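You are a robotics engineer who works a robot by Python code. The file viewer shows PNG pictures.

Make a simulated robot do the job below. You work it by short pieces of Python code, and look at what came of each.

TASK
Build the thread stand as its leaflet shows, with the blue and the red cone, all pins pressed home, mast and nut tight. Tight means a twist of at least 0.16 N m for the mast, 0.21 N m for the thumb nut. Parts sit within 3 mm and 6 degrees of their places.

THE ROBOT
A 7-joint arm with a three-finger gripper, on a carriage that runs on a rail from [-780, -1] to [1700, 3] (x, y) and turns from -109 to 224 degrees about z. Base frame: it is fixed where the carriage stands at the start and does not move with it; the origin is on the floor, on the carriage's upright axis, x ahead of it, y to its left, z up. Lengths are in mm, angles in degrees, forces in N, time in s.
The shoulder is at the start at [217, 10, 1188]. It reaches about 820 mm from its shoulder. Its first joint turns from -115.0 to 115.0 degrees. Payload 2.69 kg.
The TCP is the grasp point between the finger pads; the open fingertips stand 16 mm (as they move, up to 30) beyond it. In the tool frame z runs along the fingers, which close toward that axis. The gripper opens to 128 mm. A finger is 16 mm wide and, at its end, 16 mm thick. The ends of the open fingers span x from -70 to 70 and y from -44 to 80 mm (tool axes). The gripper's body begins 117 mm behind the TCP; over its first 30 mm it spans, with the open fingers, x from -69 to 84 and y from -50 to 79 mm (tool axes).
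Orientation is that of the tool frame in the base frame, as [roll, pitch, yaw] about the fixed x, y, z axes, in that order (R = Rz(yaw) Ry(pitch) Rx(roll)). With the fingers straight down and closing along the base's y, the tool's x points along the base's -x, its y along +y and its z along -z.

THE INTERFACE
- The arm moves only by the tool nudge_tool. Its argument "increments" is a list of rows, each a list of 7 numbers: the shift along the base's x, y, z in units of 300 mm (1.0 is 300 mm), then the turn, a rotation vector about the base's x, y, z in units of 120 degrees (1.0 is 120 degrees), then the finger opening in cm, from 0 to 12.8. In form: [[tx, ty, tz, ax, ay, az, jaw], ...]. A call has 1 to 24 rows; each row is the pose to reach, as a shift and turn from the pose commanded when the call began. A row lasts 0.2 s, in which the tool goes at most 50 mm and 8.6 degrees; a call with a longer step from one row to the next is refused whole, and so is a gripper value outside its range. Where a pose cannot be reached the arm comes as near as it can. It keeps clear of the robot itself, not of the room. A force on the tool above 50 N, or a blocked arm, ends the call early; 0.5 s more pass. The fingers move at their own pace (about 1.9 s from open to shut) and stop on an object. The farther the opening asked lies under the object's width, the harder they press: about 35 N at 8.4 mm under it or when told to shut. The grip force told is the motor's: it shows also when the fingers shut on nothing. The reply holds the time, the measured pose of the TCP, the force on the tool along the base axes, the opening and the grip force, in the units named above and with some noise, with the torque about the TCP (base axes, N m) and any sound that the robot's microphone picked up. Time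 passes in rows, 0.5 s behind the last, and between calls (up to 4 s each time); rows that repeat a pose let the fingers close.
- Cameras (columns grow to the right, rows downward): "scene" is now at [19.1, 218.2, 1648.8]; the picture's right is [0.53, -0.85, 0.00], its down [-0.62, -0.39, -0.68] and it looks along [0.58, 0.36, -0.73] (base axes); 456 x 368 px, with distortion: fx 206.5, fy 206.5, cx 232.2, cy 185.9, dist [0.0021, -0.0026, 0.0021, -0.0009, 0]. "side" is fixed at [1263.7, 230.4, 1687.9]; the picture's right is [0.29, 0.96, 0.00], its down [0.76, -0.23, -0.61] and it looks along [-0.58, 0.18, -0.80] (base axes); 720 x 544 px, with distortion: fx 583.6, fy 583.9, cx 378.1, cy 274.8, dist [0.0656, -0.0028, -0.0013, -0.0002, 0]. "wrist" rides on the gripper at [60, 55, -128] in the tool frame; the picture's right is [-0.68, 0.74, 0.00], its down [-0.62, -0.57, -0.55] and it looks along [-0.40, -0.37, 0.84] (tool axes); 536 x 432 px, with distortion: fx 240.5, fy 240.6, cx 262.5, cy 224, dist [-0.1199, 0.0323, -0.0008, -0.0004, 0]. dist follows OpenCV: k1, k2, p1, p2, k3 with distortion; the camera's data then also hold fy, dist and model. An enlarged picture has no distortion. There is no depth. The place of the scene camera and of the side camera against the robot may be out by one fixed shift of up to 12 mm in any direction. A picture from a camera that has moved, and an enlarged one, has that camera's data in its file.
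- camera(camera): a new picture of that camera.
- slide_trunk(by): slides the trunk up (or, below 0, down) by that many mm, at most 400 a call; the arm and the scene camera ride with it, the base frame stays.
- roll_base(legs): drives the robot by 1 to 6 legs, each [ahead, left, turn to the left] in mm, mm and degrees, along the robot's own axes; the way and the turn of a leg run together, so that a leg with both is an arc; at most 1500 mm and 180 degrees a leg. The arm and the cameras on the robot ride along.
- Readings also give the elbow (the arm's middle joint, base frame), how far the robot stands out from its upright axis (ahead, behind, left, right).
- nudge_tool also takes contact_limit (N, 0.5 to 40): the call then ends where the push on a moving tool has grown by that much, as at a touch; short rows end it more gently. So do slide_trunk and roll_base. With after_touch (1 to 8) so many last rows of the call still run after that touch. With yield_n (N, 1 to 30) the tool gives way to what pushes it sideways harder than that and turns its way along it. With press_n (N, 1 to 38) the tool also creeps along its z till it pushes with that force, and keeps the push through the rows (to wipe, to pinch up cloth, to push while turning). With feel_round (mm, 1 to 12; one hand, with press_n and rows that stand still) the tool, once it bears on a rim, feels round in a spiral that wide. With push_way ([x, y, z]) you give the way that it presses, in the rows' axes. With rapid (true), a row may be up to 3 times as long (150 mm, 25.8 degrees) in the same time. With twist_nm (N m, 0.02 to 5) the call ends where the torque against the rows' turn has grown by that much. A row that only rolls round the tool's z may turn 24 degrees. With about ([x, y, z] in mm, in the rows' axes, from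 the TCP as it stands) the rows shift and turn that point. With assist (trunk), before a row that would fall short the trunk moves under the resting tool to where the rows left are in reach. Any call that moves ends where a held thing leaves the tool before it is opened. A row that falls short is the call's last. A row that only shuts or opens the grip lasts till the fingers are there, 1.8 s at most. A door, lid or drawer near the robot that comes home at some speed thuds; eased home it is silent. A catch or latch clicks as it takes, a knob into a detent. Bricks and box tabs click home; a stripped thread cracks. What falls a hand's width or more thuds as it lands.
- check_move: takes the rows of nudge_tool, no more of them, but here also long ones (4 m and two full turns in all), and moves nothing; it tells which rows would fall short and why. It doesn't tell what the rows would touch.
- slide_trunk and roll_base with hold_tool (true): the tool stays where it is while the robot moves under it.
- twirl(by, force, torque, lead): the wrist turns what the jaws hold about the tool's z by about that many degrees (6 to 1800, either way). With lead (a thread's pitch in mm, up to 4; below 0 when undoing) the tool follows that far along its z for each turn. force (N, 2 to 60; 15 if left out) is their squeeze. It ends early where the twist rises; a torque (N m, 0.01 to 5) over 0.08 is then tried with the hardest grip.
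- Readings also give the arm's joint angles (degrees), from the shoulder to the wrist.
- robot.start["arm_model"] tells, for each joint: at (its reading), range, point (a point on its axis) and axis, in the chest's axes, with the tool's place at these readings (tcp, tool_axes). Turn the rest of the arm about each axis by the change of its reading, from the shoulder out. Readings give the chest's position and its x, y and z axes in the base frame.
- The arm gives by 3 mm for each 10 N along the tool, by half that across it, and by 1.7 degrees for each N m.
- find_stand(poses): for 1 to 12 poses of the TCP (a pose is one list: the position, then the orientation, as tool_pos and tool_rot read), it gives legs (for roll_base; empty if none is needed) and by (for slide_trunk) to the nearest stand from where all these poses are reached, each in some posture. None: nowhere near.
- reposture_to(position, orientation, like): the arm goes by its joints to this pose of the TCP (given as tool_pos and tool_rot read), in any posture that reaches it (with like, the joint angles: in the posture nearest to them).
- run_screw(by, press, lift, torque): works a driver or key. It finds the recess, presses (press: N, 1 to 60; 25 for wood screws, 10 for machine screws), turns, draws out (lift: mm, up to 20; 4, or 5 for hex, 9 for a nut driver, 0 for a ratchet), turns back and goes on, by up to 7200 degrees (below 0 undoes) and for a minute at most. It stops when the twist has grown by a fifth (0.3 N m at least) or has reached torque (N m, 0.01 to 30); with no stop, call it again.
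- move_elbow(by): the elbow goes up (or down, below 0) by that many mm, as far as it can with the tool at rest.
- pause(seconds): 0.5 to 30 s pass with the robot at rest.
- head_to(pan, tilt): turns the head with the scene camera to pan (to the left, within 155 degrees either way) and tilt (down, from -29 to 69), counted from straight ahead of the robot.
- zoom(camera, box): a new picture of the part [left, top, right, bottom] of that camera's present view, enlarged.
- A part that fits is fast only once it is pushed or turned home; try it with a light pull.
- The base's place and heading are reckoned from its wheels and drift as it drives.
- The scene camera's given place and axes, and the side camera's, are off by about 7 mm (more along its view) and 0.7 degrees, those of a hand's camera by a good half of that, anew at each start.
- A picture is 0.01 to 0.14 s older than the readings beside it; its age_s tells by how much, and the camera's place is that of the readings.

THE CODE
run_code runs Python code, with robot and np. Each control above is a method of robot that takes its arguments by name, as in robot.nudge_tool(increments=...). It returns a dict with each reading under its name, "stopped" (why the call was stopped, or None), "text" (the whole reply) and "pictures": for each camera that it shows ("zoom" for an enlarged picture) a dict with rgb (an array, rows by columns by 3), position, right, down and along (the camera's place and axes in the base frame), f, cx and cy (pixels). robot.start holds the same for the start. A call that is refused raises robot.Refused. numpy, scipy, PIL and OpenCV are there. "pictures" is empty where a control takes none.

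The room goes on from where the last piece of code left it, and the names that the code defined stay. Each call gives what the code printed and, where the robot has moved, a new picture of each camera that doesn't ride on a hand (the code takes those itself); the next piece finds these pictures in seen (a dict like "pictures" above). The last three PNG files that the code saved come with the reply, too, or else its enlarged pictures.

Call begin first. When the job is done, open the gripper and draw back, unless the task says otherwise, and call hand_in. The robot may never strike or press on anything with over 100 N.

Request:
begin()

```text
The code runs in /workdir/runs/start0.
time: 0.0
tool_pos: [587.6, 64.4, 1131.9]
tool_rot: [-180.0, -0.1, -180.0]
ft_force: [0.1, -0.3, -0.5]
torque: [0.02, -0.05, 0.02]
width: 128.3
grasp_force: 0.1
joint angles: [-3.7, -4.7, 23.0, 87.0, -23.9, 83.0, -15.5]
elbow: [361.3, 32.5, 1457.2]
trunk travel left (down, up): [-825.0, 165.0]
robot x, y, heading: [0.6, -1.5, -0.1]
stands out: [1910.0, 990.0, 262.0, 218.0]
chest position: [-1.2, -0.6, 1207.8]
chest axes: [[1.0, 0.0, 0.0], [0.0, 1.0, 0.0], [0.0, 0.0, 1.0]]
head pan, tilt: [32.0, 47.1]
at 0 s; pictures: scene, side
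```

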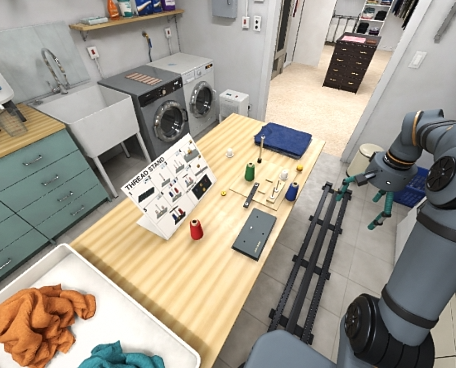

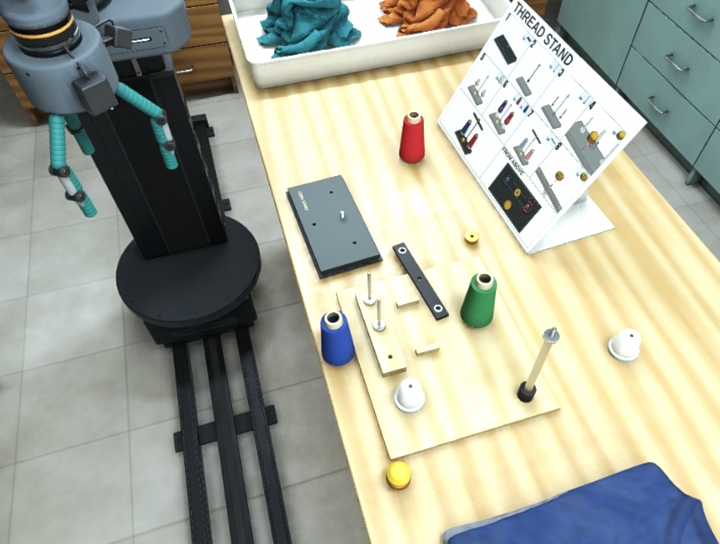

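```python
from PIL import Image
print(robot.start.keys())
print(robot.start['arm_model'])
def save(p,name):
    Image.fromarray(np.asarray(p['rgb']).astype(np.uint8)).save(name)
r=robot.zoom(camera='scene',box=[115,130,225,245]); save(r['pictures']['zoom'],'a.png')
print({k:v for k,v in r['pictures']['zoom'].items() if k!='rgb'}, r['pictures']['zoom']['rgb'].shape)
r=robot.zoom(camera='side',box=[430,0,660,260]); save(r['pictures']['zoom'],'b.png')
r=robot.zoom(camera='side',box=[280,160,660,500]); save(r['pictures']['zoom'],'c.png')
```

```text
dict_keys(['stopped', 'text', 'time', 'tool_pos', 'tool_rot', 'ft_force', 'torque', 'width', 'grasp_force', 'joint angles', 'elbow', 'trunk travel left (down, up)', 'robot x, y, heading', 'stands out', 'chest position', 'chest axes', 'head pan, tilt', 'pictures', 'arm_model'])
{'at': [-3.73, -4.66, 23.0, 86.96, -23.88, 83.02, -15.49], 'range': [[-112.0, 112.0], [-135.0, 135.0], [-18.0, 155.0], [2.0, 147.0], [-164.0, 164.0], [-164.0, 164.0], [-172.0, 172.0]], 'point': [[60.0, 0.0, -100.0], [216.7, 10.2, -20.0], [216.7, 10.2, 0.0], [359.7, 31.3, 250.7], [440.9, 43.3, 258.2], [588.3, 65.0, 204.1], [588.3, 65.0, 134.1]], 'axis': [[0.0, 0.0, -1.0], [0.0, 0.0, -1.0], [-0.1459, 0.9893, 0.0], [-0.1459, 0.9893, 0.0], [0.9299, 0.1372, -0.3413], [0.2312, 0.8345, -0.5002], [0.0, 0.0, -1.0]], 'slides': [False, False, False, False, False, False, False], 'tcp': [588.3, 65.0, -75.9], 'tool_axes': [[-1.0, 0.0, 0.0], [0.0, 1.0, 0.0], [0.0, 0.0, -1.0]]}
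{'position': array([  19.1,  218.2, 1648.8]), 'right': array([ 0.5302, -0.8479,  0.    ]), 'down': array([-0.6212, -0.3884, -0.6806]), 'along': array([ 0.5771,  0.3608, -0.7327]), 'f': 668.5, 'cx': 429.2, 'cy': 181.5, 'age_s': 0.108} (373, 456, 3)
at 0 s; pictures: a.png, b.png, c.png
```

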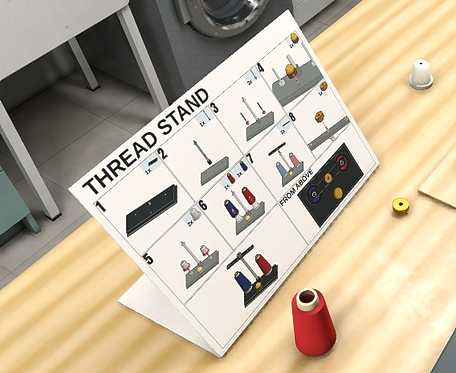

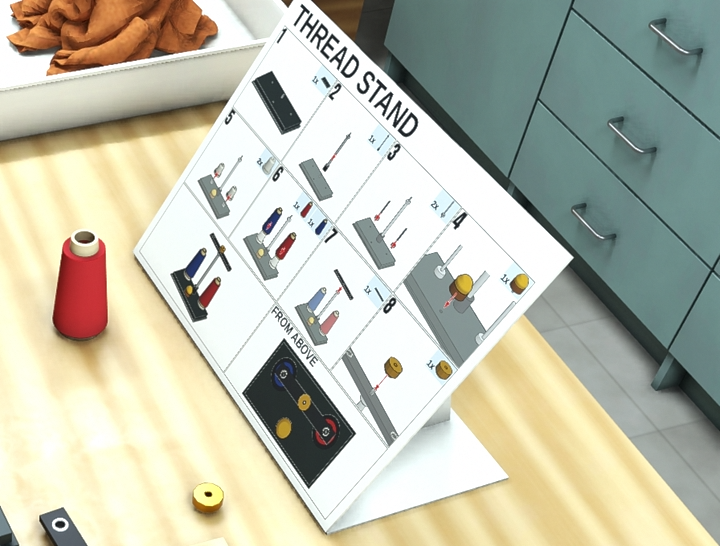

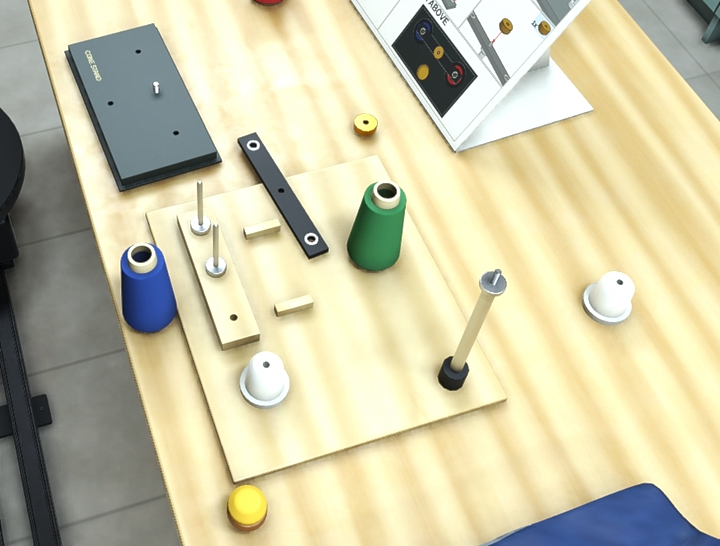

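```python
import cv2
r=robot.zoom(camera='side',box=[465,10,585,130]); save(r['pictures']['zoom'],'a.png')
r=robot.zoom(camera='side',box=[530,80,650,200]); save(r['pictures']['zoom'],'b.png')
r=robot.zoom(camera='side',box=[435,100,575,250]); save(r['pictures']['zoom'],'c.png')
print(robot.start['text'])
print({k:(v if k!='rgb' else 0) for k,v in robot.start['pictures']['side'].items()})
print({k:(v if k!='rgb' else 0) for k,v in robot.start['pictures']['scene'].items()})
```

```text
time: 0.0
tool_pos: [587.6, 64.4, 1131.9]
tool_rot: [-180.0, -0.1, -180.0]
ft_force: [0.1, -0.3, -0.5]
torque: [0.02, -0.05, 0.02]
width: 128.3
grasp_force: 0.1
joint angles: [-3.7, -4.7, 23.0, 87.0, -23.9, 83.0, -15.5]
elbow: [361.3, 32.5, 1457.2]
trunk travel left (down, up): [-825.0, 165.0]
robot x, y, heading: [0.6, -1.5, -0.1]
stands out: [1910.0, 990.0, 262.0, 218.0]
chest position: [-1.2, -0.6, 1207.8]
chest axes: [[1.0, 0.0, 0.0], [0.0, 1.0, 0.0], [0.0, 0.0, 1.0]]
head pan, tilt: [32.0, 47.1]
{'position': array([1263.7,  230.4, 1687.9]), 'right': array([0.2924, 0.9563, 0.    ]), 'down': array([ 0.7602, -0.2324, -0.6066]), 'along': array([-0.5801,  0.1774, -0.795 ]), 'f': 583.6, 'cx': 378.1, 'cy': 274.8, 'fy': 583.9, 'dist': array([ 0.0656, -0.0028, -0.0013, -0.0002,  0.    ]), 'model': 'radial', 'age_s': 0.091, 'rgb': 0}
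{'position': array([  19.1,  218.2, 1648.8]), 'right': array([ 0.5302, -0.8479,  0.    ]), 'down': array([-0.6212, -0.3884, -0.6806]), 'along': array([ 0.5771,  0.3608, -0.7327]), 'f': 206.5, 'cx': 232.2, 'cy': 185.9, 'fy': 206.5, 'dist': array([ 0.0021, -0.0026,  0.0021, -0.0009,  0.    ]), 'model': 'radial', 'age_s': 0.108, 'rgb': 0}
at 0 s; pictures: a.png, b.png, c.png
```

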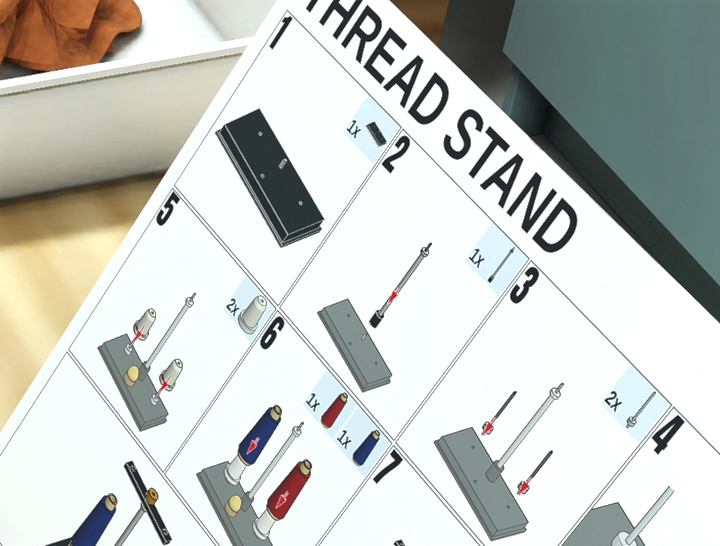

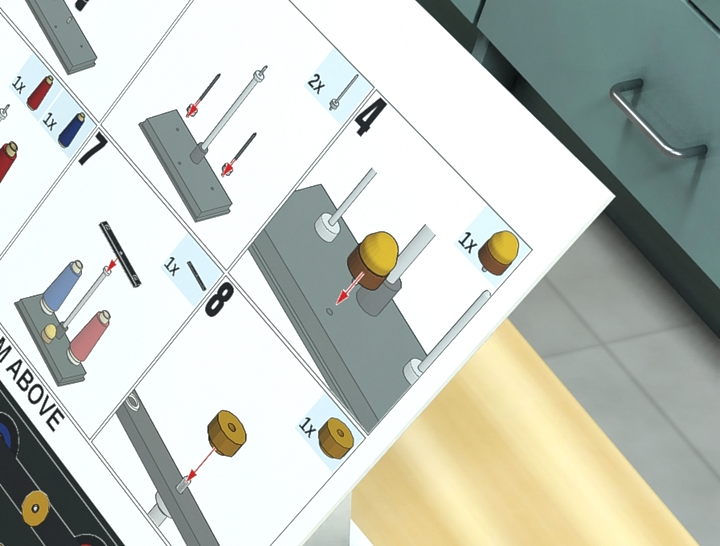

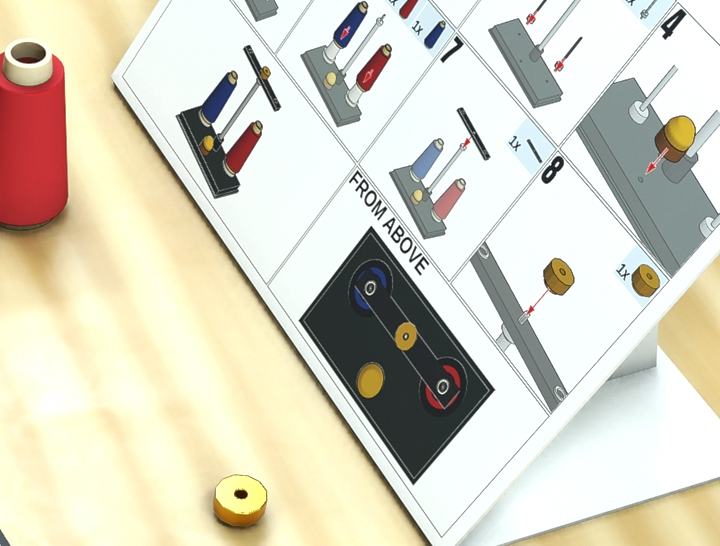

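```python
from scipy.spatial.transform import Rotation as Rot
np.set_printoptions(precision=2,suppress=True,linewidth=150)
def Kof(p):
    return np.array([[p['f'],0,p['cx']],[0,p.get('fy',p['f']),p['cy']],[0,0,1.]])
def Dof(p):
    d=p.get('dist',None)
    return np.zeros(5) if d is None else np.array(d,float)
def Rof(p):
    M=np.array([p['right'],p['down'],p['along']],float).T
    u,s,vt=np.linalg.svd(M); return u@vt
def ray(p,uv):
    n=cv2.undistortPointsIter(np.array([[uv]],float),Kof(p),Dof(p),None,None,(3,50,1e-9))[0,0]
    d=Rof(p)@np.array([n[0],n[1],1]); return np.array(p['position'],float),d/np.linalg.norm(d)
def onz(p,uv,z):
    o,d=ray(p,uv); return o+d*(z-o[2])/d[2]
def proj(p,X):
    X=np.atleast_2d(np.array(X,float)); c=(X-p['position'])@Rof(p)
    return cv2.projectPoints(c,np.zeros(3),np.zeros(3),Kof(p),Dof(p))[0][:,0]
def tri(obs):
    A=np.zeros((3,3));b=np.zeros(3);rs=[]
    for p,uv in obs:
        o,d=ray(p,uv);M=np.eye(3)-np.outer(d,d);A+=M;b+=M@o;rs.append((o,M))
    X=np.linalg.solve(A,b)
    return X,[round(float(np.linalg.norm(M@(X-o))),2) for o,M in rs]
r=robot.zoom(camera='scene',box=[215,140,315,265]); zs=r['pictures']['zoom']; save(zs,'a.png')
r=robot.zoom(camera='side',box=[280,165,400,285]); zb=r['pictures']['zoom']; save(zb,'b.png')
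r=robot.zoom(camera='side',box=[310,230,500,420]); zc=r['pictures']['zoom']; save(zc,'c.png')
print(zs['rgb'].shape,zb['rgb'].shape)
```

```text
(373, 456, 3) (546, 720, 3)
at 0 s; pictures: a.png, b.png, c.png
```

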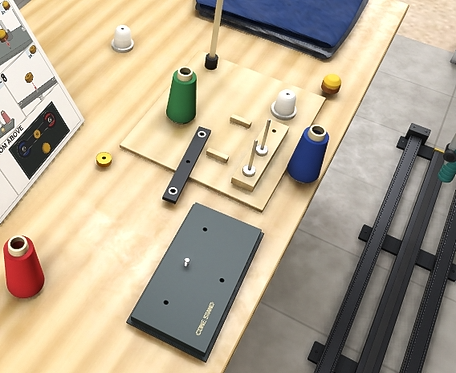

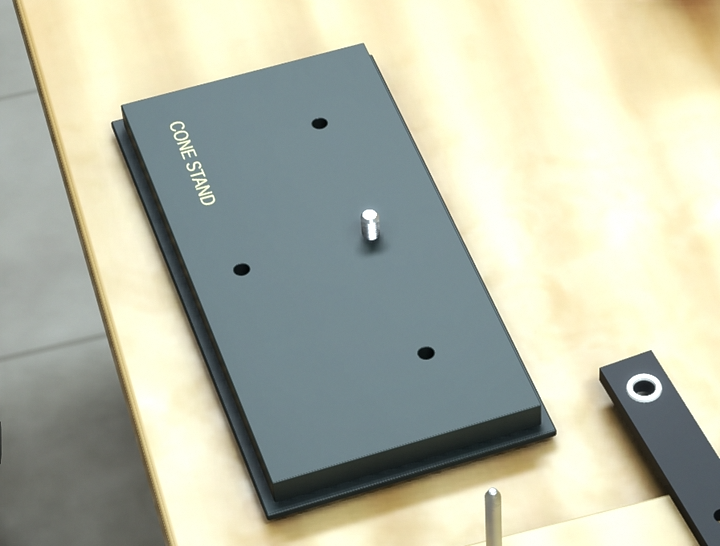

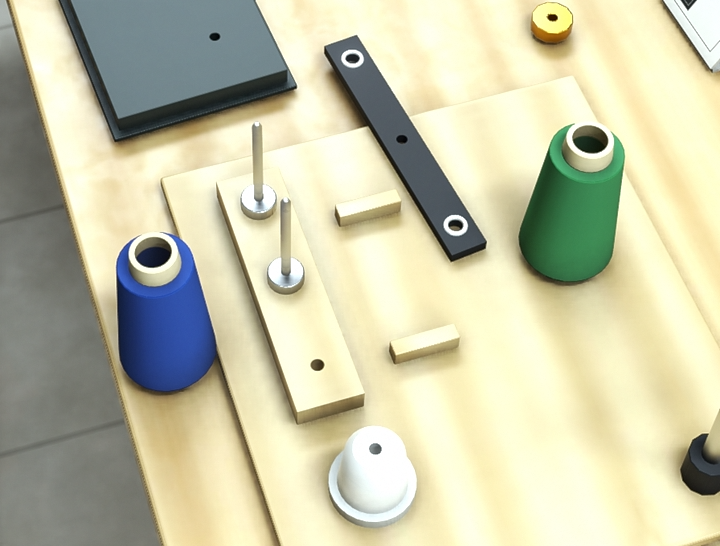

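```python
for n,a,p,b in [('stud',(186,261),zb,(370,215)),('holeA',(166,302),zb,(319,123)),('holeB',(205,229),zb,(425,353)),('holeC',(221,280),zb,(241,269)),
 ('bar1',(172,191),zc,(352,58)),('bar0',(187,162),zc,(401,139)),('bar2',(201,134),zc,(455,225)),('nut',(103,157),zc,(552,17)),
 ('blue',(318,132),zc,(153,251)),('green',(185,73),zc,(589,140)),('hold1',(286,92),zc,(375,448)),('blockhole',(274,131),zc,(317,365)),('pin1col',(249,170),zc,(258,199)),('pin2col',(262,150),zc,(286,272))]:
    print(n,*tri([(zs,a),(p,b)]))
S=robot.start['pictures']['side']; C=robot.start['pictures']['scene']
for n,a,b in [('red',(195,222),(414,116)),('masttop',(263,137),(552,331)),('mastbase',(260,162),(527,392)),('hold2',(229,149),(631,334)),('cush',(299,167),(399,471)),('leafBR',(217,184),(529,252)),('leafBL',(168,240),(438,124)),('leafTL',(121,188),(514,0)),('leafTR',(189,133),(647,124))]:
    print(n,*tri([(C,a),(S,b)]))
w=robot.camera(camera='wrist'); print(w.keys()); W=w['pictures']['wrist']; save(W,'a.png'); print({k:v for k,v in W.items() if k!='rgb'})
```

```text
stud [480.   401.71 846.75] [5.86, 5.86]
holeA [410.2  395.96 837.8 ] [5.74, 5.74]
holeB [553.35 406.07 835.92] [6.37, 6.37]
holeC [485.11 343.62 836.39] [7.0, 7.0]
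bar1 [594.35 488.98 831.9 ] [6.25, 6.25]
bar0 [665.58 498.63 829.63] [6.53, 6.53]
bar2 [737.94 508.59 829.82] [6.84, 6.84]
nut [597.21 630.32 829.36] [5.84, 5.84]
blue [762.97 316.47 921.7 ] [6.72, 6.72]
green [766.85 567.36 929.35] [4.35, 4.35]
hold1 [883.74 407.81 867.41] [9.7, 9.7]
blockhole [810.12 396.91 835.98] [7.35, 7.35]
pin1col [694.26 395.38 844.62] [6.85, 6.85]
pin2col [749.11 395.94 843.49] [6.32, 6.32]
red [335.54 593.66 926.19] [2.39, 2.39]
masttop [ 925.69  584.44 1003.51] [2.08, 2.08]
mastbase [928.88 584.9  822.67] [1.6, 1.6]
hold2 [895.05 784.03 858.5 ] [6.32, 6.32]
cush [993.59 355.15 837.13] [10.55, 10.55]
leafBR [653.29 720.34 804.01] [4.98, 4.98]
leafBL [247.16 690.2  818.22] [3.97, 3.97]
leafTL [ 237.22  832.56 1081.38] [6.48, 6.48]
leafTR [ 655.72  866.52 1079.99] [1.2, 1.2]
dict_keys(['stopped', 'text', 'taken', 'pictures'])
{'position': array([ 528.5,  118.3, 1260.3]), 'right': array([ 0.68,  0.74, -0.  ]), 'down': array([ 0.62, -0.57,  0.55]), 'along': array([ 0.4 , -0.37, -0.84]), 'f': 240.5, 'cx': 262.5, 'cy': 224.0, 'fy': 240.6, 'dist': array([-0.12,  0.03, -0.  , -0.  ,  0.  ]), 'model': 'radial', 'age_s': 0.115}
at 0 s; pictures: a.png
```

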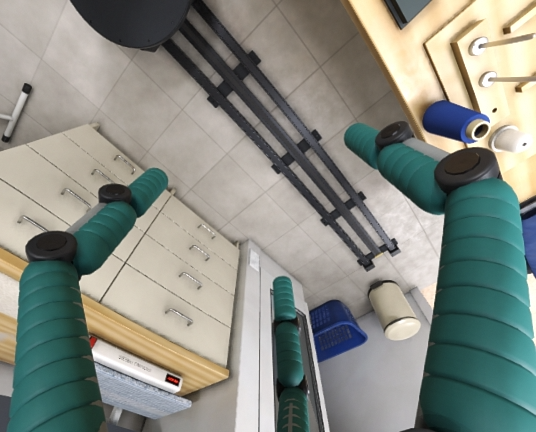

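```python
P=lambda x,y,z,yaw=180:[x,y,z,180,0,yaw]
for nm,poses in [('all',[P(480,402,850),P(480,402,1080),P(335,594,900),P(927,585,990),P(763,316,900),P(994,355,835),P(597,630,825)]),('h2',[P(895,784,845)]),('h2b',[P(895,760,845)]),('h2c',[P(895,735,845)])]:
    try:
        r=robot.find_stand(poses=poses); print(nm,r['text'])
    except robot.Refused as e: print(nm,e)
```

```text
all legs: [[523.2, 1.0, 0.0], [0.0, 0.0, 60.0]]
by: 0.0
h2 legs: None
by: None
h2b legs: None
by: None
h2c legs: None
by: None
at 0 s; pictures: scene, side
```

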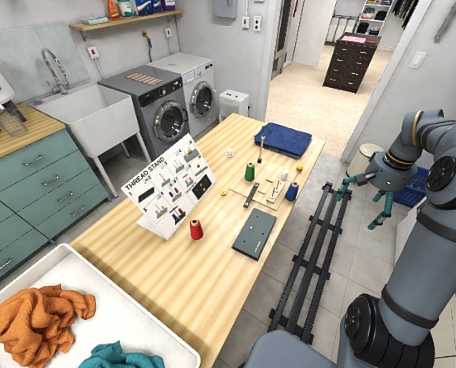

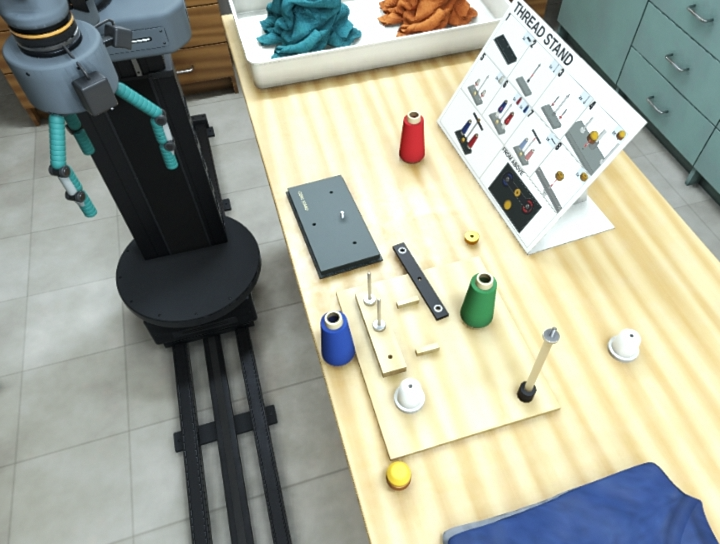

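```python
r=robot.slide_trunk(by=40); print(r['text'])
r=robot.roll_base(legs=[[580,0,0],[0,0,80]]); print(r['text'])
W=robot.camera(camera='wrist')['pictures']['wrist']; save(W,'a.png')
```

```text
time: 1.1
tool_pos: [588.6, 65.0, 1171.4]
tool_rot: [-180.0, -0.2, -180.0]
ft_force: [0.2, -0.6, 0.3]
torque: [-0.02, -0.04, -0.01]
width: 128.3
grasp_force: 0.1
joint angles: [-3.9, -4.4, 23.0, 87.1, -23.8, 82.9, -15.5]
elbow: [362.8, 31.3, 1500.3]
trunk travel left (down, up): [-865.0, 125.0]
robot x, y, heading: [0.6, -1.5, -0.1]
stands out: [1910.0, 990.0, 262.0, 219.0]
chest position: [1.4, 0.6, 1247.2]
chest axes: [[1.0, 0.0, -0.0001], [0.0, 1.0, -0.0001], [0.0001, 0.0001, 1.0]]
head pan, tilt: [32.0, 47.1]
time: 7.7
tool_pos: [620.2, 591.2, 1171.8]
tool_rot: [-179.8, 0.0, -100.2]
ft_force: [0.0, 0.6, -0.3]
torque: [0.02, -0.03, 0.0]
width: 128.3
grasp_force: 0.1
joint angles: [-4.0, -4.5, 23.0, 87.0, -24.0, 83.0, -15.4]
elbow: [610.8, 361.0, 1498.5]
trunk travel left (down, up): [-865.0, 125.0]
robot x, y, heading: [578.0, -1.8, 79.7]
stands out: [668.0, 402.0, 1567.0, 1330.0]
chest position: [579.7, 0.6, 1248.4]
chest axes: [[0.1778, 0.9841, 0.0002], [-0.9841, 0.1778, -0.0004], [-0.0004, -0.0001, 1.0]]
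head pan, tilt: [32.0, 47.1]
at 8 s; pictures: scene, side, a.png
```

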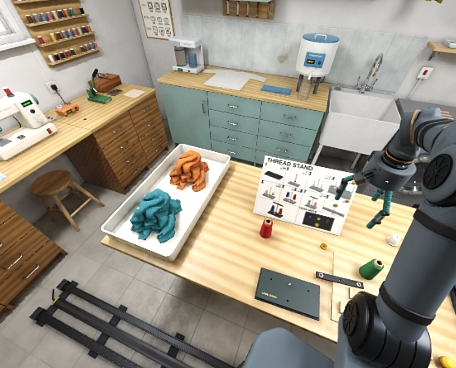

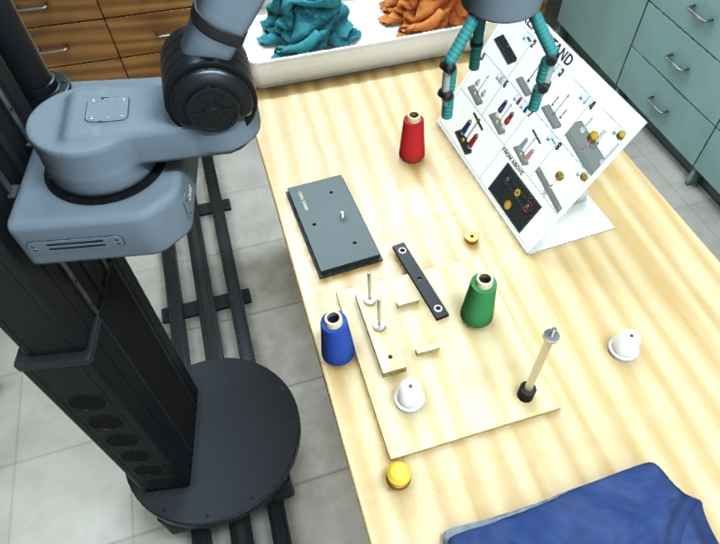

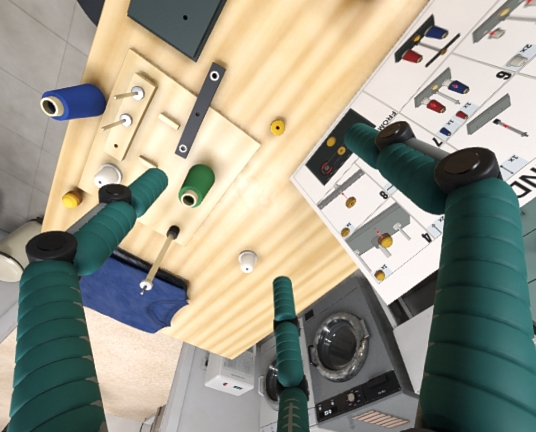

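```python
r=robot.head_to(pan=-5,tilt=55); print(r['text']); 
C=robot.camera(camera='scene')['pictures']['scene']
print(C['position'])
uv=proj(C,[[653,720,810],[247,690,810],[237,832,1081],[655,866,1080]]); print(uv)
l,t=uv.min(0);rr,b=uv.max(0)
def zoom(cam,box,name=None):
    p=robot.zoom(camera=cam,box=[float(x) for x in box])['pictures']['zoom']
    if name: save(p,name)
    return p
z=zoom('scene',[l-3,t-3,rr+3,b+3])
def big(p,name,s=2):
    im=Image.fromarray(np.asarray(p['rgb']).astype(np.uint8)); im.resize((int(im.width*s),int(im.height*s)),Image.LANCZOS).save(name)
big(z,'a.png',2.5)
z=zoom('scene',[l-3,(t+b)/2-10,rr-15,b+3]); big(z,'b.png',2.5)
```

```text
time: 9.1
tool_pos: [621.5, 591.2, 1172.3]
tool_rot: [-179.9, 0.1, -100.3]
ft_force: [-0.6, -0.7, 0.1]
torque: [0.0, -0.02, 0.01]
width: 128.3
grasp_force: 0.0
joint angles: [-3.9, -4.4, 23.0, 87.0, -23.9, 83.0, -15.5]
elbow: [611.7, 358.3, 1501.7]
trunk travel left (down, up): [-865.0, 125.0]
robot x, y, heading: [578.0, -1.8, 79.6]
stands out: [668.0, 403.0, 1567.0, 1329.0]
chest position: [580.2, 0.7, 1248.4]
chest axes: [[0.1789, 0.9839, 0.0], [-0.9839, 0.1789, 0.0], [0.0, 0.0, 1.0]]
head pan, tilt: [-4.8, 54.9]
[ 425.7   52.9 1676.9]
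[[240.55 171.59]
 [164.55 192.59]
 [142.79 132.16]
 [234.04 112.23]]
at 9 s; pictures: scene, side, a.png, b.png
```

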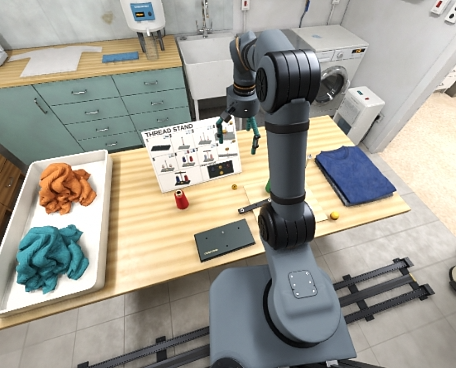

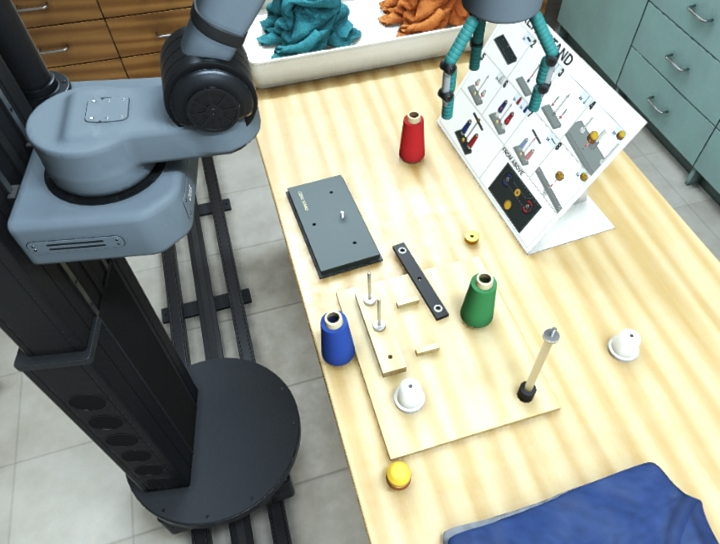

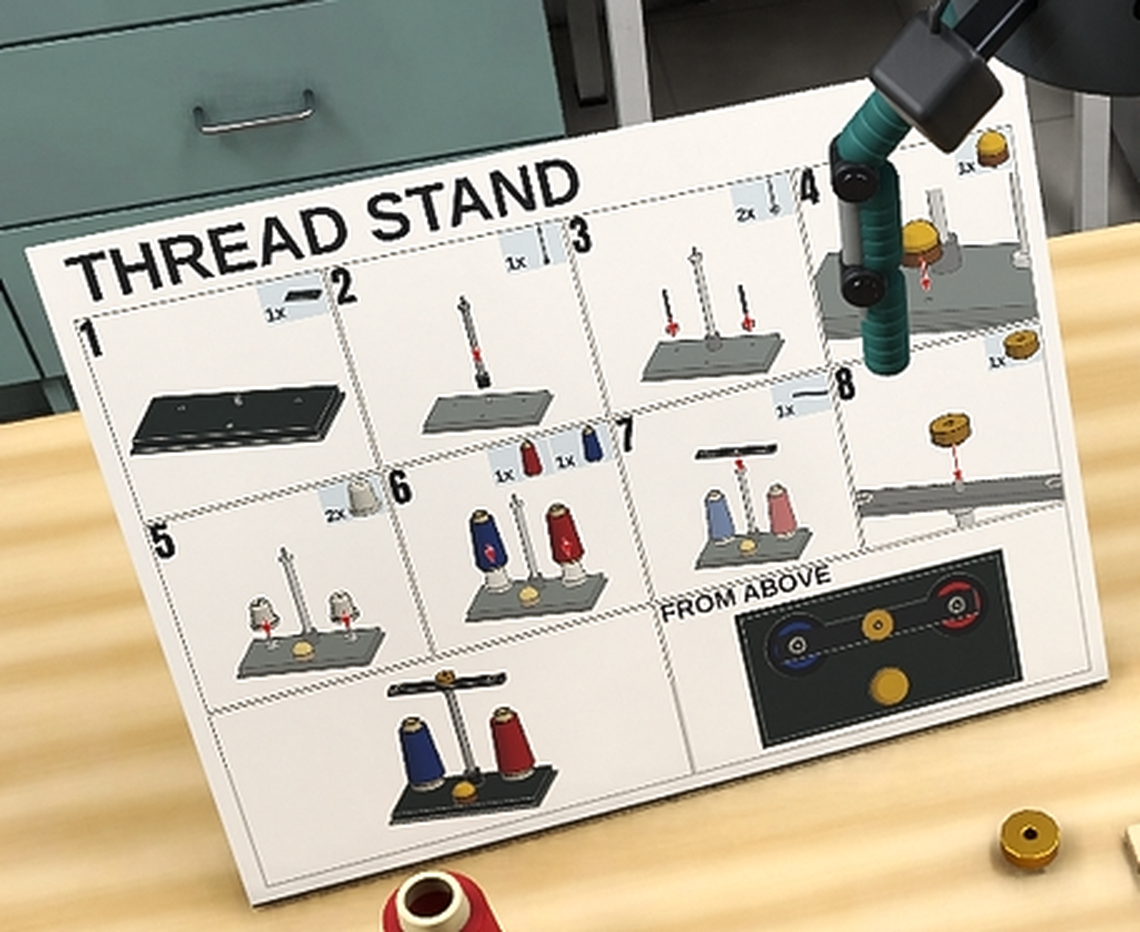

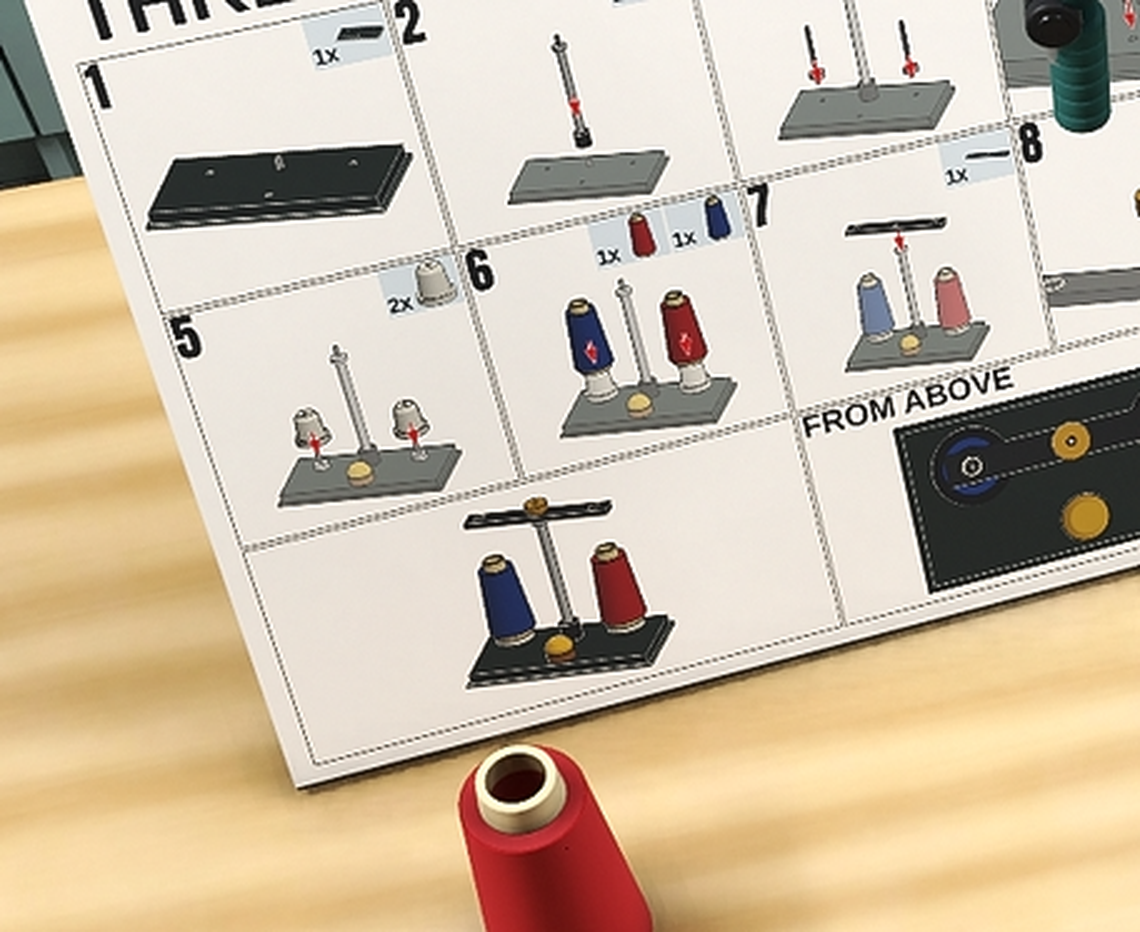

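```python
import time
def RR(rpy): return Rot.from_euler('xyz',rpy,degrees=True)
def down(yaw): return RR([180,0,yaw])
def meas(n=4):
    ps=[];rs=[];fs=[];ts=[];ws=[]
    for i in range(n):
        r=robot.pause(seconds=0.5); ps.append(r['tool_pos']); rs.append(r['tool_rot']); fs.append(r['ft_force']); ts.append(r['torque']); ws.append(r['width'])
    global LAST,MF,MT,MW
    LAST=r; MF=np.mean(fs,0); MT=np.mean(ts,0); MW=np.mean(ws)
    return np.mean(ps,0),RR(rs).mean(),np.array(ps),np.array(rs)
t0=time.time()
p,R,ps,rs=meas(10); print(ps,rs,ps.std(0),time.time()-t0); print(LAST['text'])
for i in range(4):
    W=robot.camera(camera='wrist')['pictures']['wrist']; print(repr(W['position']),['%.5f'%v for v in W['along']],['%.5f'%v for v in W['dist']])
print(time.time()-t0)
```

```text
[[ 621.5  591.2 1172.3]
 [ 621.5  591.2 1172.3]
 [ 621.5  591.2 1172.3]
 [ 621.5  591.2 1172.3]
 [ 621.5  591.2 1172.3]
 [ 621.5  591.2 1172.3]
 [ 621.5  591.2 1172.3]
 [ 621.5  591.2 1172.3]
 [ 621.5  591.2 1172.3]
 [ 621.5  591.2 1172.3]] [[-179.9    0.1 -100.3]
 [-179.9    0.1 -100.3]
 [-179.9    0.1 -100.3]
 [-179.9    0.1 -100.3]
 [-179.9    0.1 -100.3]
 [-179.9    0.1 -100.3]
 [-179.9    0.1 -100.3]
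 [-179.9    0.1 -100.3]
 [-179.9    0.1 -100.3]
 [-179.9    0.1 -100.3]] [0. 0. 0.] 4.197006464004517
time: 14.2
tool_pos: [621.5, 591.2, 1172.3]
tool_rot: [-179.9, 0.1, -100.3]
ft_force: [-0.5, 0.1, -0.9]
mean force: [-0.03, 0.08, -0.16]
torque: [0.01, 0.01, -0.01]
width: 128.3
grasp_force: 0.1
joint angles: [-3.9, -4.4, 23.0, 87.0, -23.9, 83.0, -15.5]
elbow: [611.7, 358.3, 1501.7]
trunk travel left (down, up): [-865.0, 125.0]
robot x, y, heading: [578.0, -1.8, 79.6]
stands out: [668.0, 403.0, 1567.0, 1329.0]
chest position: [580.2, 0.7, 1248.4]
chest axes: [[0.1789, 0.9839, 0.0], [-0.9839, 0.1789, 0.0], [0.0, 0.0, 1.0]]
head pan, tilt: [-4.9, 54.9]
array([ 556.2,  541.2, 1299. ]) ['0.43550', '0.33090', '-0.83710'] ['-0.11990', '0.03230', '-0.00080', '-0.00040', '0.00000']
array([ 556.2,  541.2, 1299. ]) ['0.43550', '0.33090', '-0.83710'] ['-0.11990', '0.03230', '-0.00080', '-0.00040', '0.00000']
array([ 556.2,  541.2, 1299. ]) ['0.43550', '0.33090', '-0.83710'] ['-0.11990', '0.03230', '-0.00080', '-0.00040', '0.00000']
array([ 556.2,  541.2, 1299. ]) ['0.43550', '0.33090', '-0.83710'] ['-0.11990', '0.03230', '-0.00080', '-0.00040', '0.00000']
9.2828528881073
at 14 s; pictures: scene, side
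```

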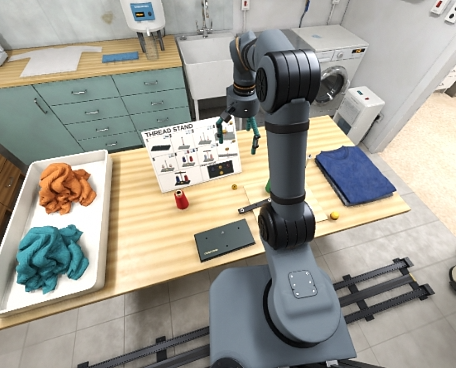

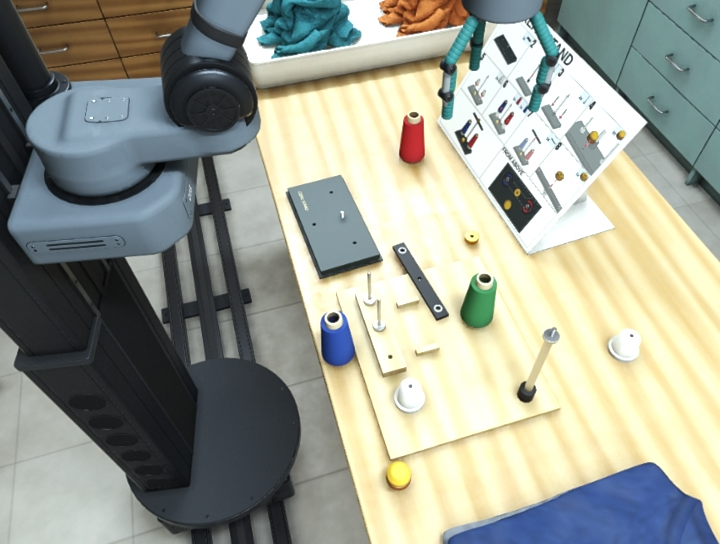

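```python
class St: pass
G=St(); G.p=np.array([620.9,591.2,1172.0]); G.R=RR([-179.9,0.05,-100.25]); G.jaw=12.8; G.log=[]; G.last=None
def brief(r):
    print('pos',np.array(r['tool_pos']),'rot',np.array(r['tool_rot']),'F',np.array(r['ft_force']),'T',np.array(r['torque']),'w',r['width'],'g',r['grasp_force'],'stop',r['stopped'])
    ks=('time','tool_pos','tool_rot','ft_force','torque','width','grasp_force','joint angles','elbow','trunk travel','robot x','stands out','chest','head pan')
    for l in r['text'].split('\n'):
        if not l.startswith(ks): print('   >',l)
def sync(r):
    G.p=np.array(r['tool_pos'],float); G.R=RR(r['tool_rot']); G.last=r
def rows_to(p,R,jaw,step=35,astep=7,hold=0):
    dp=np.array(p,float)-G.p; rv=(R*G.R.inv()).as_rotvec(degrees=True)
    n=max(1,int(np.ceil(max(np.linalg.norm(dp)/step,np.linalg.norm(rv)/astep))))
    return dp,rv,n
def goto(p=None,R=None,jaw=None,step=30,astep=7,hold=1,quiet=False,**kw):
    p=G.p.copy() if p is None else np.array(p,float)
    if R is None: R=G.R
    elif np.isscalar(R): R=down(R)
    if jaw is not None: G.jaw=jaw
    while True:
        dp,rv,n=rows_to(p,R,G.jaw,step,astep)
        m=min(n,24-hold)
        rows=[list(dp*(i+1)/n/300)+list(rv*(i+1)/n/120)+[G.jaw] for i in range(m)]
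        if m==n: rows+=[rows[-1]]*hold
        r=robot.nudge_tool(increments=[[float(x) for x in row] for row in rows],**kw)
        G.last=r
        if r['stopped']:
            sync(r); brief(r); return r
        G.p=G.p+dp*m/n; G.R=Rot.from_rotvec(rv*m/n,degrees=True)*G.R
        e=np.array(r['tool_pos'])-G.p; er=(RR(r['tool_rot'])*G.R.inv()).as_rotvec(degrees=True)
        if np.linalg.norm(e)>6 or np.linalg.norm(er)>3:
            print('OFF',e,er); brief(r); return r
        if m==n: break
    G.log.append((G.p.copy(),e,er))
    if not quiet: brief(r); print('   err',e,er,'q',np.array(r['joint angles']))
    return r
def chk(p,R):
    if np.isscalar(R): R=down(R)
    dp=np.array(p,float)-G.p; rv=(R*G.R.inv()).as_rotvec(degrees=True)
    rows=[[float(x) for x in list(dp*(i+1)/6/300)+list(rv*(i+1)/6/120)+[G.jaw]] for i in range(6)]
    r=robot.check_move(increments=rows); print(r['text']); return r
def cam(c='wrist',name=None,s=1):
    p=robot.camera(camera=c)['pictures'][c]
    p['cmd']=(G.p.copy(),G.R); p['tool']=(np.array(G.last['tool_pos']),RR(G.last['tool_rot']))
    if name: big(p,name,s)
    return p
chk([500,420,1000],-100)
r=goto([500,420,1080],-100)
r=goto([500,420,980],-100)
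W1=cam('wrist','a.png',2)
```

```text
every row is in reach
pos [ 498.8  420.9 1079.7] rot [-179.9    0.3 -100.3] F [0.4 0.2 0. ] T [ 0.02 -0.03  0.01] w 128.3 g 0.1 stop None
   > joints allow a turn about the tool's z of: [180.0, -200.0]
   err [-1.2  0.9 -0.3] [ 0.28 -0.15 -0.3 ] q [-20.1  -7.7   3.8 141.8 -10.6  39.7  17.9]
pos [500.7 420.6 978.8] rot [ 180.     0.  -100.3] F [-0.5 -0.1  0.2] T [0.01 0.01 0.01] w 128.3 g 0.1 stop None
   > joints allow a turn about the tool's z of: [140.0, -210.0]
   err [ 0.7  0.6 -1.2] [ 0.  -0.  -0.3] q [-12.6 -20.2  27.  147.2  -1.7   6.6  31.2]
at 18 s; pictures: scene, side, a.png
```

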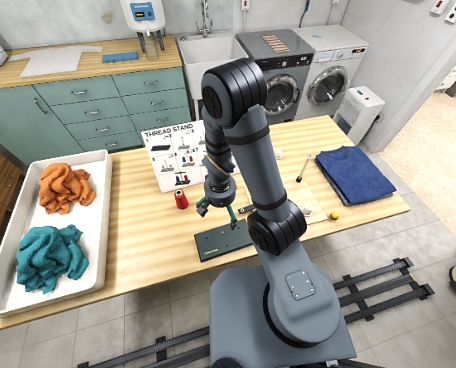

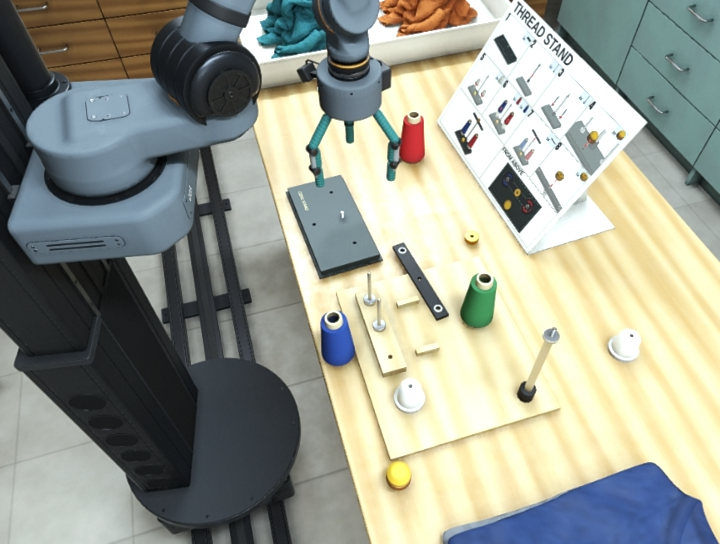

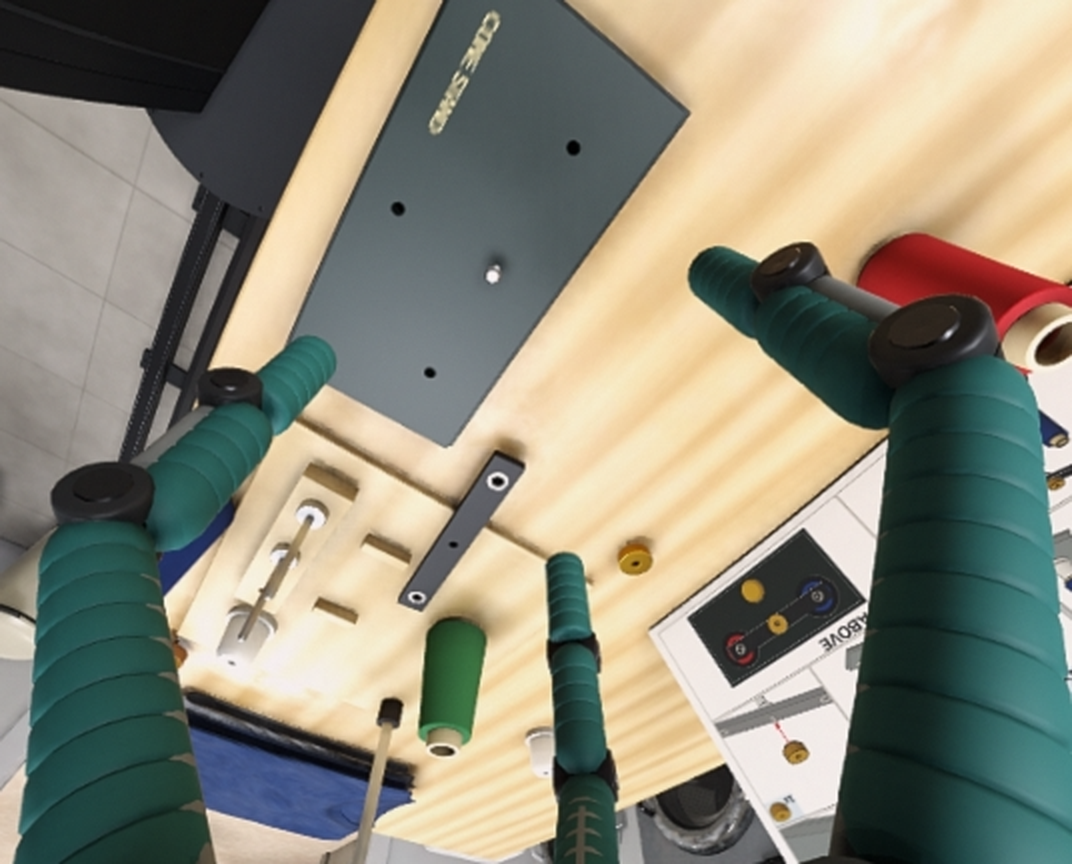

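```python
from scipy.optimize import least_squares
AM=robot.start['arm_model']; Q0=np.array(AM['at']); PT=np.array(AM['point']); AX=np.array(AM['axis']); AX/=np.linalg.norm(AX,axis=1)[:,None]; RG=np.array(AM['range'])
def fk(q,r=None,dz=0):
    r=r or G.last
    Cp=np.array(r['chest position'])+[0,0,dz]; CA=np.array(r['chest axes']).T
    R=np.eye(3);t=np.zeros(3);pts=[]
    for i in range(7):
        pts.append(Cp+CA@(R@PT[i]+t))
        Ri=Rot.from_rotvec(AX[i]*np.radians(q[i]-Q0[i])).as_matrix()
        t=R@(PT[i]-Ri@PT[i])+t; R=R@Ri
    return Cp+CA@(R@np.array(AM['tcp'])+t),Rot.from_matrix(CA@R@np.array(AM['tool_axes']).T),np.array(pts)
def ik(p,R,q1,qi=None,dz=0):
    if np.isscalar(R): R=down(R)
    qi=np.array(G.last['joint angles'] if qi is None else qi,float)
    def f(x):
        a,b,_=fk(np.r_[q1,x],dz=dz); return np.r_[a-p,3*(b*R.inv()).as_rotvec(degrees=True)]
    s=least_squares(f,np.clip(qi[1:],RG[1:,0]+1,RG[1:,1]-1),bounds=(RG[1:,0],RG[1:,1]))
    return np.r_[q1,s.x],np.linalg.norm(s.fun)
a,b,pts=fk(G.last['joint angles']); print(a,b.as_euler('xyz',degrees=True),pts)
for dz in (0,-80):
  for q1 in (30,50,70):
    for z in (850,1040):
        q,e=ik([480,400,z],-100,q1,[q1,-90,30,100,-20,60,0],dz); print(dz,z,q,round(e,2),fk(q,dz=dz)[2][[1,3]].ravel())
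```

```text
[500.28 420.65 979.63] [ 179.95    0.06 -100.31] [[ 590.93   60.   1148.08]
 [ 584.66  216.94 1228.04]
 [ 584.66  216.95 1248.04]
 [ 522.79  366.4  1488.  ]
 [ 506.54  405.57 1417.33]
 [ 500.44  420.33 1259.62]
 [ 500.4   420.41 1189.63]]
0 850 [ 30.   -84.28  59.77 118.96  -1.11   1.45  54.36] 0.0 [ 692.53  179.78 1228.04  507.9   371.13 1362.27]
0 1040 [ 30.   -84.29  24.06 122.78  -9.93  38.47  44.11] 0.0 [ 692.53  179.78 1228.04  588.92  287.19 1495.99]
0 850 [  50.   -103.64   62.76  103.61   -4.03   15.75   49.44] 0.0 [ 727.36  137.81 1228.05  541.07  335.3  1348.28]
0 1040 [  50.   -103.64   31.87  107.29  -12.44   47.51   40.94] 0.0 [ 727.36  137.81 1228.05  602.81  269.86 1473.44]
0 850 [  70.   -120.59   67.56   86.91   -7.55   29.56   42.79] 0.0 [ 745.73   86.46 1228.07  565.41  299.25 1325.24]
0 1040 [  70.   -120.59   39.98   90.76  -15.37   57.53   34.94] 0.0 [ 745.73   86.46 1228.07  608.99  247.83 1445.58]
-80 850 [ 30.   -84.29  43.8  124.42  -3.49  13.6   50.64] 0.0 [ 692.53  179.78 1148.04  536.87  341.12 1351.05]
-80 1040 [ 30.   -84.29  13.74 115.04 -16.09  59.88  37.93] 0.0 [ 692.53  179.78 1148.04  621.44  253.49 1438.71]
-80 850 [  50.   -103.64   48.56  108.86   -6.66   26.12   46.75] 0.0 [ 727.36  137.81 1148.05  563.62  311.4  1331.79]
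-80 1040 [  50.   -103.64   23.32   99.76  -18.26   66.76   35.11] 0.0 [ 727.36  137.81 1148.05  627.17  244.05 1417.9 ]
-80 850 [  70.   -120.59   54.53   92.37   -9.91   38.41   40.42] 0.0 [ 745.73   86.46 1148.07  581.3   280.5  1306.13]
-80 1040 [  70.   -120.59   32.98   82.81  -21.26   75.71   29.05] 0.0 [ 745.73   86.46 1148.07  625.57  228.27 1389.88]
at 18 s; pictures: none, as the robot has not moved
```

```python
r=goto([500,420,1130],-100,quiet=True)
r=robot.slide_trunk(by=-80); sync(r); brief(r)
q,e=ik([500,420,1050],-100,55,[55,-100,30,100,-20,60,0]); print(q,e)
r=robot.reposture_to(position=[500,420,1050],orientation=[180,0,-100],like=[float(x) for x in q]); print(r['text']); G.last=r
G.p=np.array([500,420,1050.]); G.R=down(-100)
r=goto([500,420,960],-100)
```

```text
pos [ 500.5  420.  1050. ] rot [ 180.     0.  -100.3] F [0.3 0.4 1.1] T [ 0.01  0.   -0.03] w 128.3 g 0.1 stop None
[  55.   -103.73   26.     92.83  -19.97   71.99   28.46] 3.562217714022684e-13
time: 24.1
tool_pos: [500.0, 420.4, 1050.5]
tool_rot: [180.0, 0.0, -100.3]
ft_force: [0.1, 0.7, 0.2]
torque: [0.02, -0.03, -0.01]
width: 128.3
grasp_force: 0.1
joint angles: [51.8, -100.9, 23.9, 96.0, -19.5, 70.6, 29.5]
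elbow: [640.6, 246.2, 1415.0]
trunk travel left (down, up): [-785.0, 205.0]
robot x, y, heading: [578.0, -1.8, 79.6]
stands out: [478.0, 403.0, 1567.0, 1329.0]
chest position: [581.0, 1.5, 1167.1]
chest axes: [[0.1789, 0.9839, 0.0001], [-0.9839, 0.1789, 0.0001], [0.0001, -0.0002, 1.0]]
head pan, tilt: [-4.9, 54.9]
pos [499.7 420.  961.3] rot [ 180.     0.  -100.3] F [ 0.3 -0.8  0. ] T [-0.01  0.03  0.01] w 128.3 g 0.1 stop None
   > joints allow a turn about the tool's z of: [150.0, -210.0]
   err [-0.3  0.   1.3] [ 0.   0.  -0.3] q [  55.9 -104.5   34.7  101.4  -13.5   51.2   35.1]
at 25 s; pictures: scene, side
```

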